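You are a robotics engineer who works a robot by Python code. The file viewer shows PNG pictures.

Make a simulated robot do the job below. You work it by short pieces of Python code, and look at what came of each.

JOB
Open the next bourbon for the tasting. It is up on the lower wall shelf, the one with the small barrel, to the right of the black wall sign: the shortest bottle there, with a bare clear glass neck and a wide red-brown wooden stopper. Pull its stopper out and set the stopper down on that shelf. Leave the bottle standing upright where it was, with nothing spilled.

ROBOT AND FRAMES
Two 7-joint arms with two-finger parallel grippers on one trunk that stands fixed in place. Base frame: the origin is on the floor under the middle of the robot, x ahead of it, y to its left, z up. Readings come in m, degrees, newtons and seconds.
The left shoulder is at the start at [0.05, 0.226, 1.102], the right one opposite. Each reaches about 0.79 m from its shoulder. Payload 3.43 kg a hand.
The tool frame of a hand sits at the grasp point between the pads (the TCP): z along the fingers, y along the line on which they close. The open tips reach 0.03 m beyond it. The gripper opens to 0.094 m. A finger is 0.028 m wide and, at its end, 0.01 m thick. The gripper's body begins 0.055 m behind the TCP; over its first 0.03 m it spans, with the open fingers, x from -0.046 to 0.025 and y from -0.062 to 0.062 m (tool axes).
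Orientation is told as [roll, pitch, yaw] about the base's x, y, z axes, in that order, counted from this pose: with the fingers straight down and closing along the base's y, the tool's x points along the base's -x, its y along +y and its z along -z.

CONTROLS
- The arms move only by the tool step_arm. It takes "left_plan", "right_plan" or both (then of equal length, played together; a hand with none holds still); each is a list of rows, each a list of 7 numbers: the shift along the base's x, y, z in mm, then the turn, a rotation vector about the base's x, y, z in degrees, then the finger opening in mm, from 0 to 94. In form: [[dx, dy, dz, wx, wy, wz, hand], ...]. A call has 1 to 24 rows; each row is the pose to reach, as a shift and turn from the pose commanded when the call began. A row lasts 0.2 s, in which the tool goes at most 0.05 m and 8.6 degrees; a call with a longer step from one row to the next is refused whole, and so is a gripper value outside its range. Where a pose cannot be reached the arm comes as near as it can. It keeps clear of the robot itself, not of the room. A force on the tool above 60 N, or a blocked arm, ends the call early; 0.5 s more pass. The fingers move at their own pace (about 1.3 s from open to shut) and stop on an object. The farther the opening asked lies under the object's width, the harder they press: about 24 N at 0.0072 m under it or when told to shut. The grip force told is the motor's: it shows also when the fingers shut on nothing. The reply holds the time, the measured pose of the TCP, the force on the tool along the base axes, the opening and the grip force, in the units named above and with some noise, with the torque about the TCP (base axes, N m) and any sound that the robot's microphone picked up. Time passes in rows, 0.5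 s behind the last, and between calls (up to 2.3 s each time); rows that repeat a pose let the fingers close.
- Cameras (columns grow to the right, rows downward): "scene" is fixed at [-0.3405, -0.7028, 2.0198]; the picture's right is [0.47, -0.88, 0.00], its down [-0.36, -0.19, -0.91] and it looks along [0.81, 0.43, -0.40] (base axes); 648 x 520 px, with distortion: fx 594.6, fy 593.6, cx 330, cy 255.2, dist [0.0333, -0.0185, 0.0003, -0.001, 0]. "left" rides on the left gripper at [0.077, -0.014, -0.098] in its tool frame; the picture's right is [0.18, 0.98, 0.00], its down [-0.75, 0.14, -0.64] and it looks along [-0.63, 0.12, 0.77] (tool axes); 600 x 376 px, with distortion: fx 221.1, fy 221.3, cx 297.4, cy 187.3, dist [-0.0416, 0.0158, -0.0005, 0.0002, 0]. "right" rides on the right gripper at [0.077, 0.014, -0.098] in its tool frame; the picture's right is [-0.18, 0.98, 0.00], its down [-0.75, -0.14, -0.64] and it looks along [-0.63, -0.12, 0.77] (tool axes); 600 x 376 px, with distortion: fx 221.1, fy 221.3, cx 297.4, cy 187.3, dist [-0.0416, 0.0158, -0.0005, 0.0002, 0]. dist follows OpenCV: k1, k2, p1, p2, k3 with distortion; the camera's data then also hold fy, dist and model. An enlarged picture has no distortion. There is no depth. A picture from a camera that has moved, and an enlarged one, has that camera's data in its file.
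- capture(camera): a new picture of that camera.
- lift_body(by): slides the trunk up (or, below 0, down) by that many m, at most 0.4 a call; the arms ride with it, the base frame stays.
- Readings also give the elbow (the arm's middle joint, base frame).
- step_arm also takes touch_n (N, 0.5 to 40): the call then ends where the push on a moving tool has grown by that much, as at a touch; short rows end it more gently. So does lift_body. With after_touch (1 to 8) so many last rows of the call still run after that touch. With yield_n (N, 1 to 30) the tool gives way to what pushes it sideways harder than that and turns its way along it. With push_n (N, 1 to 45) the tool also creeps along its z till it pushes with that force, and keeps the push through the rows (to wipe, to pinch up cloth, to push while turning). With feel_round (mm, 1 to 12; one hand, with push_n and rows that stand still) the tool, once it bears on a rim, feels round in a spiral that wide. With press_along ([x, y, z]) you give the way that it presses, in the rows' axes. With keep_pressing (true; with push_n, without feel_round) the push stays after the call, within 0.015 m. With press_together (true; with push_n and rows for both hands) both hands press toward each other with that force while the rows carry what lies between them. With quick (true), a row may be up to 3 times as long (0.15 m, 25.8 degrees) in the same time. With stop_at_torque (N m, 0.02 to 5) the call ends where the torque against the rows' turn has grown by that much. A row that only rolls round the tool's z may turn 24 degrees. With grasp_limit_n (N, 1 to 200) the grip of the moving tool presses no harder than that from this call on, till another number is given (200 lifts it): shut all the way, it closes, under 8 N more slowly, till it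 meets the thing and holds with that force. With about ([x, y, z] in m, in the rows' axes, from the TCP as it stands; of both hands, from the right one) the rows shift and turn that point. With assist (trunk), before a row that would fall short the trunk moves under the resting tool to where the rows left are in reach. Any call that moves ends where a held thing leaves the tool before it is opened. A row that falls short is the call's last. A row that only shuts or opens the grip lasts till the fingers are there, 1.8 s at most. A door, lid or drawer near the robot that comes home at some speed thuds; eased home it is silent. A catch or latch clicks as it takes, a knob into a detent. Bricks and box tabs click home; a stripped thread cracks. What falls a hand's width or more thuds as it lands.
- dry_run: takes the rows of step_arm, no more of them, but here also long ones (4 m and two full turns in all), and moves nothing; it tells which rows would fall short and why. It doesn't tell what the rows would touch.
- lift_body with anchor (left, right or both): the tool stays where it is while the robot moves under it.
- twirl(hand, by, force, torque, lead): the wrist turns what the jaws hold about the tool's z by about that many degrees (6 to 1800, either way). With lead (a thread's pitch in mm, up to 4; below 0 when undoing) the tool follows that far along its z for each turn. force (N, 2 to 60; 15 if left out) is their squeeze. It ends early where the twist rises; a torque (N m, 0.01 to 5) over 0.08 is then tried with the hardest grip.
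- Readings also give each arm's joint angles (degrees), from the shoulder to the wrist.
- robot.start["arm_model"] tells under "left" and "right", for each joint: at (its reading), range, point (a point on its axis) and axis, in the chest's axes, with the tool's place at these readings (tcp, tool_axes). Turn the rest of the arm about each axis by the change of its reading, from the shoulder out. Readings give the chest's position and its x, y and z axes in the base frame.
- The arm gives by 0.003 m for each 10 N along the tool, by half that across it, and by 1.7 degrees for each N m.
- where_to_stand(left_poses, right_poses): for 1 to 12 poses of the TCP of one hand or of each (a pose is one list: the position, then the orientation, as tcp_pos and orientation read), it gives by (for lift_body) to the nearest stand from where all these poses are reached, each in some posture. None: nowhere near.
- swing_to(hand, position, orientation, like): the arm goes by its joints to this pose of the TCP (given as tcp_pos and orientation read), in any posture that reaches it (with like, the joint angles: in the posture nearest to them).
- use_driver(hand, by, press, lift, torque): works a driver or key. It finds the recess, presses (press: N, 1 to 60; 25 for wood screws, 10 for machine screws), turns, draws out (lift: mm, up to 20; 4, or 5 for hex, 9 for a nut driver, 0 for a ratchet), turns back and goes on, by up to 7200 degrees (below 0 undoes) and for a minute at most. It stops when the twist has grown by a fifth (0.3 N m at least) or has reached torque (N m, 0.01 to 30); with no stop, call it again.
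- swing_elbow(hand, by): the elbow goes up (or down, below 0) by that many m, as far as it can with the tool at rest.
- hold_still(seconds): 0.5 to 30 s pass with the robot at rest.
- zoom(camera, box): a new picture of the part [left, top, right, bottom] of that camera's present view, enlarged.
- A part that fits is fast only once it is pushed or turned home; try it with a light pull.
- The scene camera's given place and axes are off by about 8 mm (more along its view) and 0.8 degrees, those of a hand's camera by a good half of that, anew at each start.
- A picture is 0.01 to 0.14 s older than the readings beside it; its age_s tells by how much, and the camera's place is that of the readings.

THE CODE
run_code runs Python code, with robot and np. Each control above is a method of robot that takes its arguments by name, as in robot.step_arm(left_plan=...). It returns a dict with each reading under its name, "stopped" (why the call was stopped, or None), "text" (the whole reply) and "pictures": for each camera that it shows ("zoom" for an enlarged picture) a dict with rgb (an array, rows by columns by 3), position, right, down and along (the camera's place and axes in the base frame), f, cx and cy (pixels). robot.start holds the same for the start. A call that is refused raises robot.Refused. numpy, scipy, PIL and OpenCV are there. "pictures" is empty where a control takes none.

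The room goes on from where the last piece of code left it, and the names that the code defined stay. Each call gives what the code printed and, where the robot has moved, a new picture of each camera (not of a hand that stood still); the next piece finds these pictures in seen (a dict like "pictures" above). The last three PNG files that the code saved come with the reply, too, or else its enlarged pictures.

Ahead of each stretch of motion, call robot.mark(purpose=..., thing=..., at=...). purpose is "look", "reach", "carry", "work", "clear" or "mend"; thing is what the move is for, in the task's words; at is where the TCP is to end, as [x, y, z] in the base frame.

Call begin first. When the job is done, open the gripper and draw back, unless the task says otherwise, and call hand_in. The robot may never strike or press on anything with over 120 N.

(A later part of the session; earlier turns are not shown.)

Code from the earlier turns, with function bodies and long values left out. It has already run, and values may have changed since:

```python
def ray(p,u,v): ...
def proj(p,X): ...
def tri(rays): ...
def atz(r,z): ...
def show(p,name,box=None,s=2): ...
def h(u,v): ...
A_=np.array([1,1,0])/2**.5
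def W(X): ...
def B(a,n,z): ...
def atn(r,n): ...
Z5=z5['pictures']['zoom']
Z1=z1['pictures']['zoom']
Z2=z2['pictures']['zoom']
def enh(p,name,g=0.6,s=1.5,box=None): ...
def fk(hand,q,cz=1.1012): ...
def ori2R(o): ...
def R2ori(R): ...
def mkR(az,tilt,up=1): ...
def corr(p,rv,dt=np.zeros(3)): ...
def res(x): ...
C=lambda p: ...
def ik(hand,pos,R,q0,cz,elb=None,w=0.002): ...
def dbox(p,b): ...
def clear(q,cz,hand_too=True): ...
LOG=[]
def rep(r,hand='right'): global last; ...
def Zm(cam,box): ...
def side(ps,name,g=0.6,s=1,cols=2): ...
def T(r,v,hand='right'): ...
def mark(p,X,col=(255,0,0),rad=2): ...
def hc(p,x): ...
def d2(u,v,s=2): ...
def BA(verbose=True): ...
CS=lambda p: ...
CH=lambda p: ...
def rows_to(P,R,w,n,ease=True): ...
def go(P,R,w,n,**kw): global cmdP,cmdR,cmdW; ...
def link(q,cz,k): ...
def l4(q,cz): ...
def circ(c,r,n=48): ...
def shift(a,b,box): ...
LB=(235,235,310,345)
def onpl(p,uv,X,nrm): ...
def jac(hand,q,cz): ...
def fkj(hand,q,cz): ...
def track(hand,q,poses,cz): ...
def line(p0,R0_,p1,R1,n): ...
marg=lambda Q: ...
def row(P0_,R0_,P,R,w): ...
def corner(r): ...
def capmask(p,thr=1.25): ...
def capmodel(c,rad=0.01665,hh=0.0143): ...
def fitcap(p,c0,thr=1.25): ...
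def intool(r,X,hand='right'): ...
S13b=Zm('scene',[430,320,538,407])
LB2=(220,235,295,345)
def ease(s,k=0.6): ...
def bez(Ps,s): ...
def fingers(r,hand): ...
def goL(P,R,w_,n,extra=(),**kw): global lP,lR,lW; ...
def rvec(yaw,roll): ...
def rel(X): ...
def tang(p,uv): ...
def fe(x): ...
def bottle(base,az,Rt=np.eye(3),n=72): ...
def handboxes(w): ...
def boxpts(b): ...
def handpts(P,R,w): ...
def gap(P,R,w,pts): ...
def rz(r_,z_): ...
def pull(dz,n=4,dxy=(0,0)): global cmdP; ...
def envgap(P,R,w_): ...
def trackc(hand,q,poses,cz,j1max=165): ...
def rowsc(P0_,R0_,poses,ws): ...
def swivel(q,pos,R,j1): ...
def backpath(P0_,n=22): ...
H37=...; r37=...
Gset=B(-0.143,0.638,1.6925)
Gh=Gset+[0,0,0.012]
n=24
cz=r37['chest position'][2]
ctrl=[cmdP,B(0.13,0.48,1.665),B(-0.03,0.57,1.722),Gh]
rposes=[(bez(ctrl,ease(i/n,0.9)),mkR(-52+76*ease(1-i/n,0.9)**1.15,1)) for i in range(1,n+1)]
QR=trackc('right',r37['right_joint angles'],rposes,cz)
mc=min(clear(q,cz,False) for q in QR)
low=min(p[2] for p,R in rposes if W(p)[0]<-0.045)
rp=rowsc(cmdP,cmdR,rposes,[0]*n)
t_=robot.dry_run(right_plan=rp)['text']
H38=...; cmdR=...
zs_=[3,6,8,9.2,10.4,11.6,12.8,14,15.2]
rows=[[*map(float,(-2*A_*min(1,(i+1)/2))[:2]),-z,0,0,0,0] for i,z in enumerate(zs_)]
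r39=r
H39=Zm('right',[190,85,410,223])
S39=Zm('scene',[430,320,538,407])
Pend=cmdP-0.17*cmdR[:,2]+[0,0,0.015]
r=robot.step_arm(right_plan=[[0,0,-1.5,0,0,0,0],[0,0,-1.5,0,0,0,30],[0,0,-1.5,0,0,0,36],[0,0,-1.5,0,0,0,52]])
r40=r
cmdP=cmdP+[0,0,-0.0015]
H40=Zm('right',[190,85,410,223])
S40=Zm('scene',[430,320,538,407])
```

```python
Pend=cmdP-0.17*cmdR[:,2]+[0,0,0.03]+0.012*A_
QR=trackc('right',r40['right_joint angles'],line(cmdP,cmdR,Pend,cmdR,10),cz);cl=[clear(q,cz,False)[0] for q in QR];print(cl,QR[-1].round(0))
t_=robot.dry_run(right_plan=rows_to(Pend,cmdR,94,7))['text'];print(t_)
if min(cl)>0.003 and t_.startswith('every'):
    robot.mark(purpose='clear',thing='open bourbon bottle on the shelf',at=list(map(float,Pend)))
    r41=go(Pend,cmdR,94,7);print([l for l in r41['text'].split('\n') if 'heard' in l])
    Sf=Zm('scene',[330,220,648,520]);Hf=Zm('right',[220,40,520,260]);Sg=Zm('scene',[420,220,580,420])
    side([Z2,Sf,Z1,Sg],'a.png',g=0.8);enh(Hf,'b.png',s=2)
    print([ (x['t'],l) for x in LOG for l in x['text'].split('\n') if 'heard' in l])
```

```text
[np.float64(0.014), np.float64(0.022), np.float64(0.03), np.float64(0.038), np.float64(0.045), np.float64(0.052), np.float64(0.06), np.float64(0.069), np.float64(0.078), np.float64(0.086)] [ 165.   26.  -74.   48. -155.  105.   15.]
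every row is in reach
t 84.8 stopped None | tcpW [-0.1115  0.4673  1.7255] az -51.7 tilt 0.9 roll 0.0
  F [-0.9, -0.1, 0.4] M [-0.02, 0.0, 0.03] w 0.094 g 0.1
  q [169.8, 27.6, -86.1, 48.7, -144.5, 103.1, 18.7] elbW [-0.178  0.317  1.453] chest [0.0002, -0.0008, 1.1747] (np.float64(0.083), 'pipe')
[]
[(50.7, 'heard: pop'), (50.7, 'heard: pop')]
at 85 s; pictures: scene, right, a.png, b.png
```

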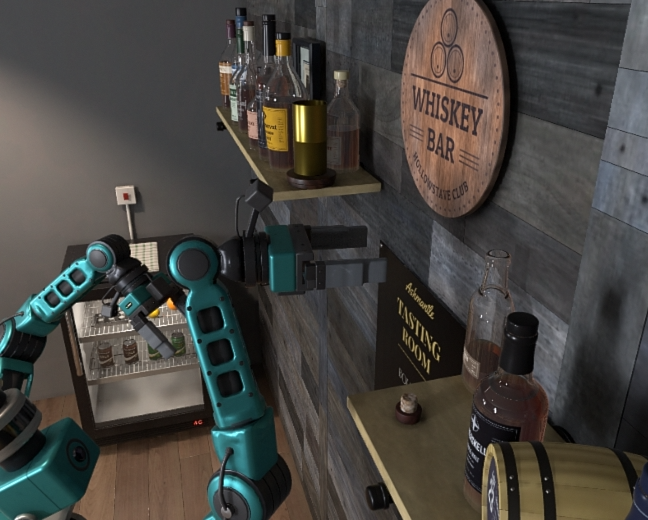

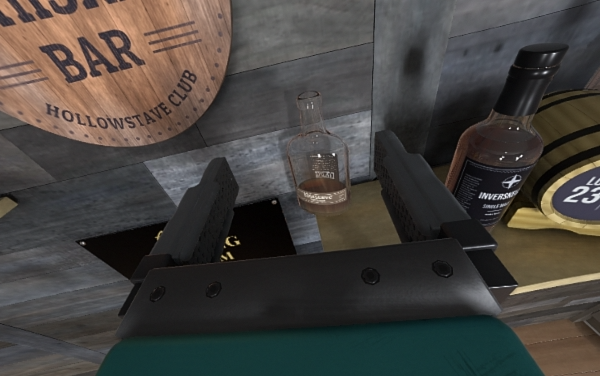

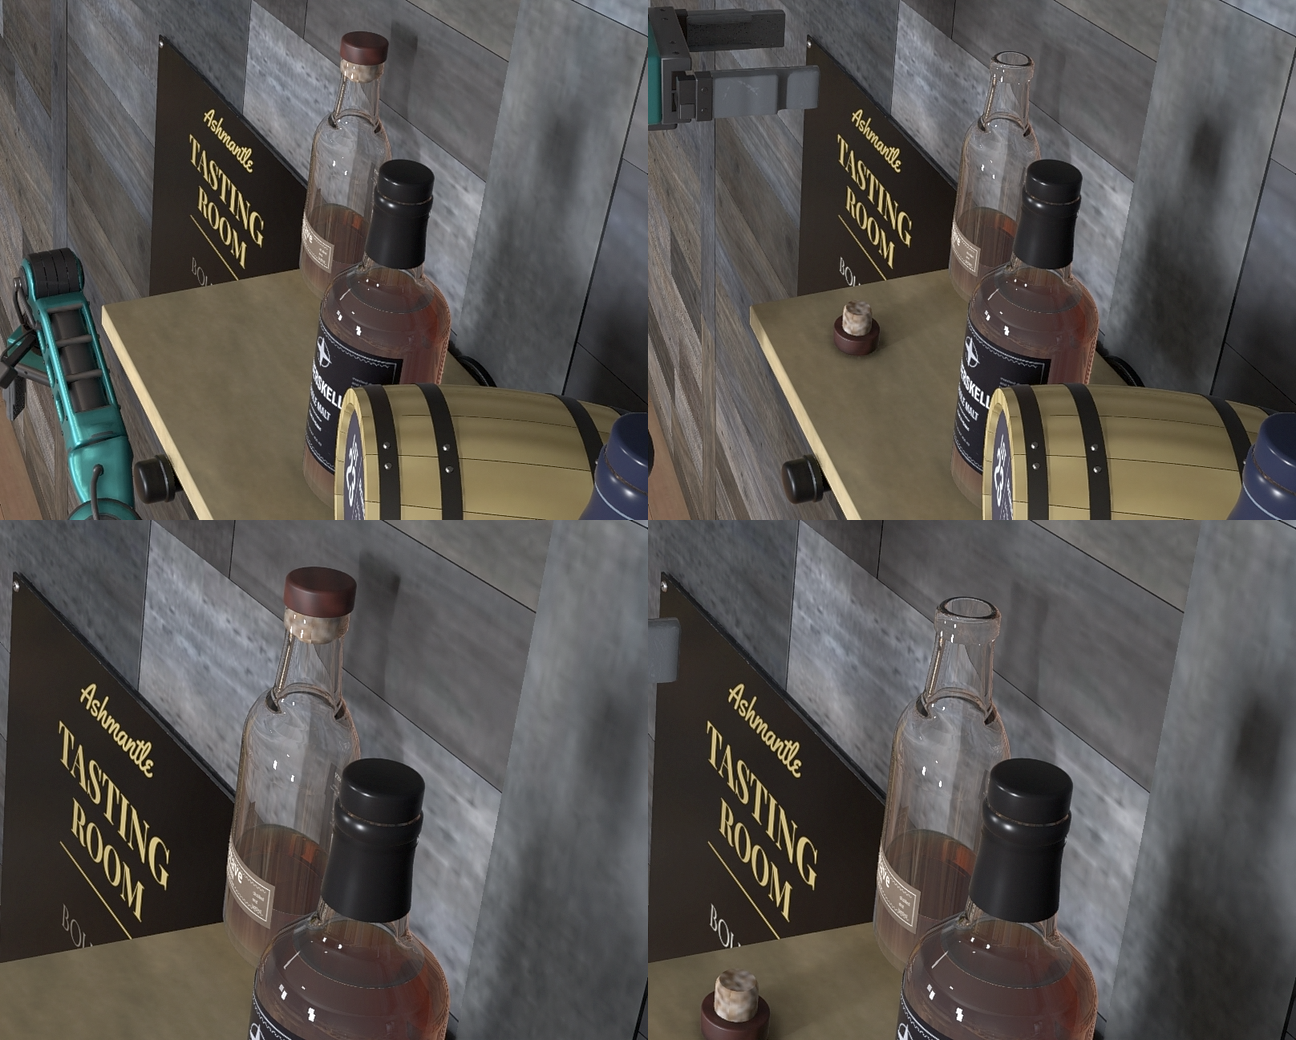

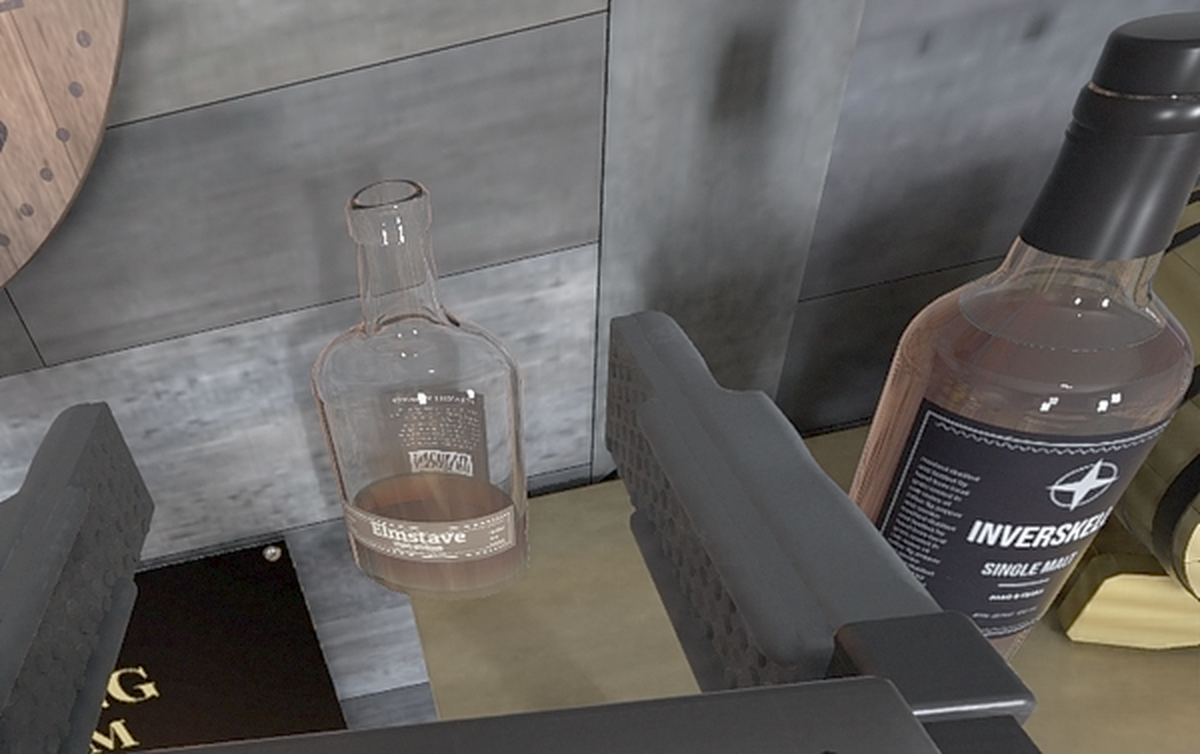

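Request:
hand_in()

```text
Handed in.
```

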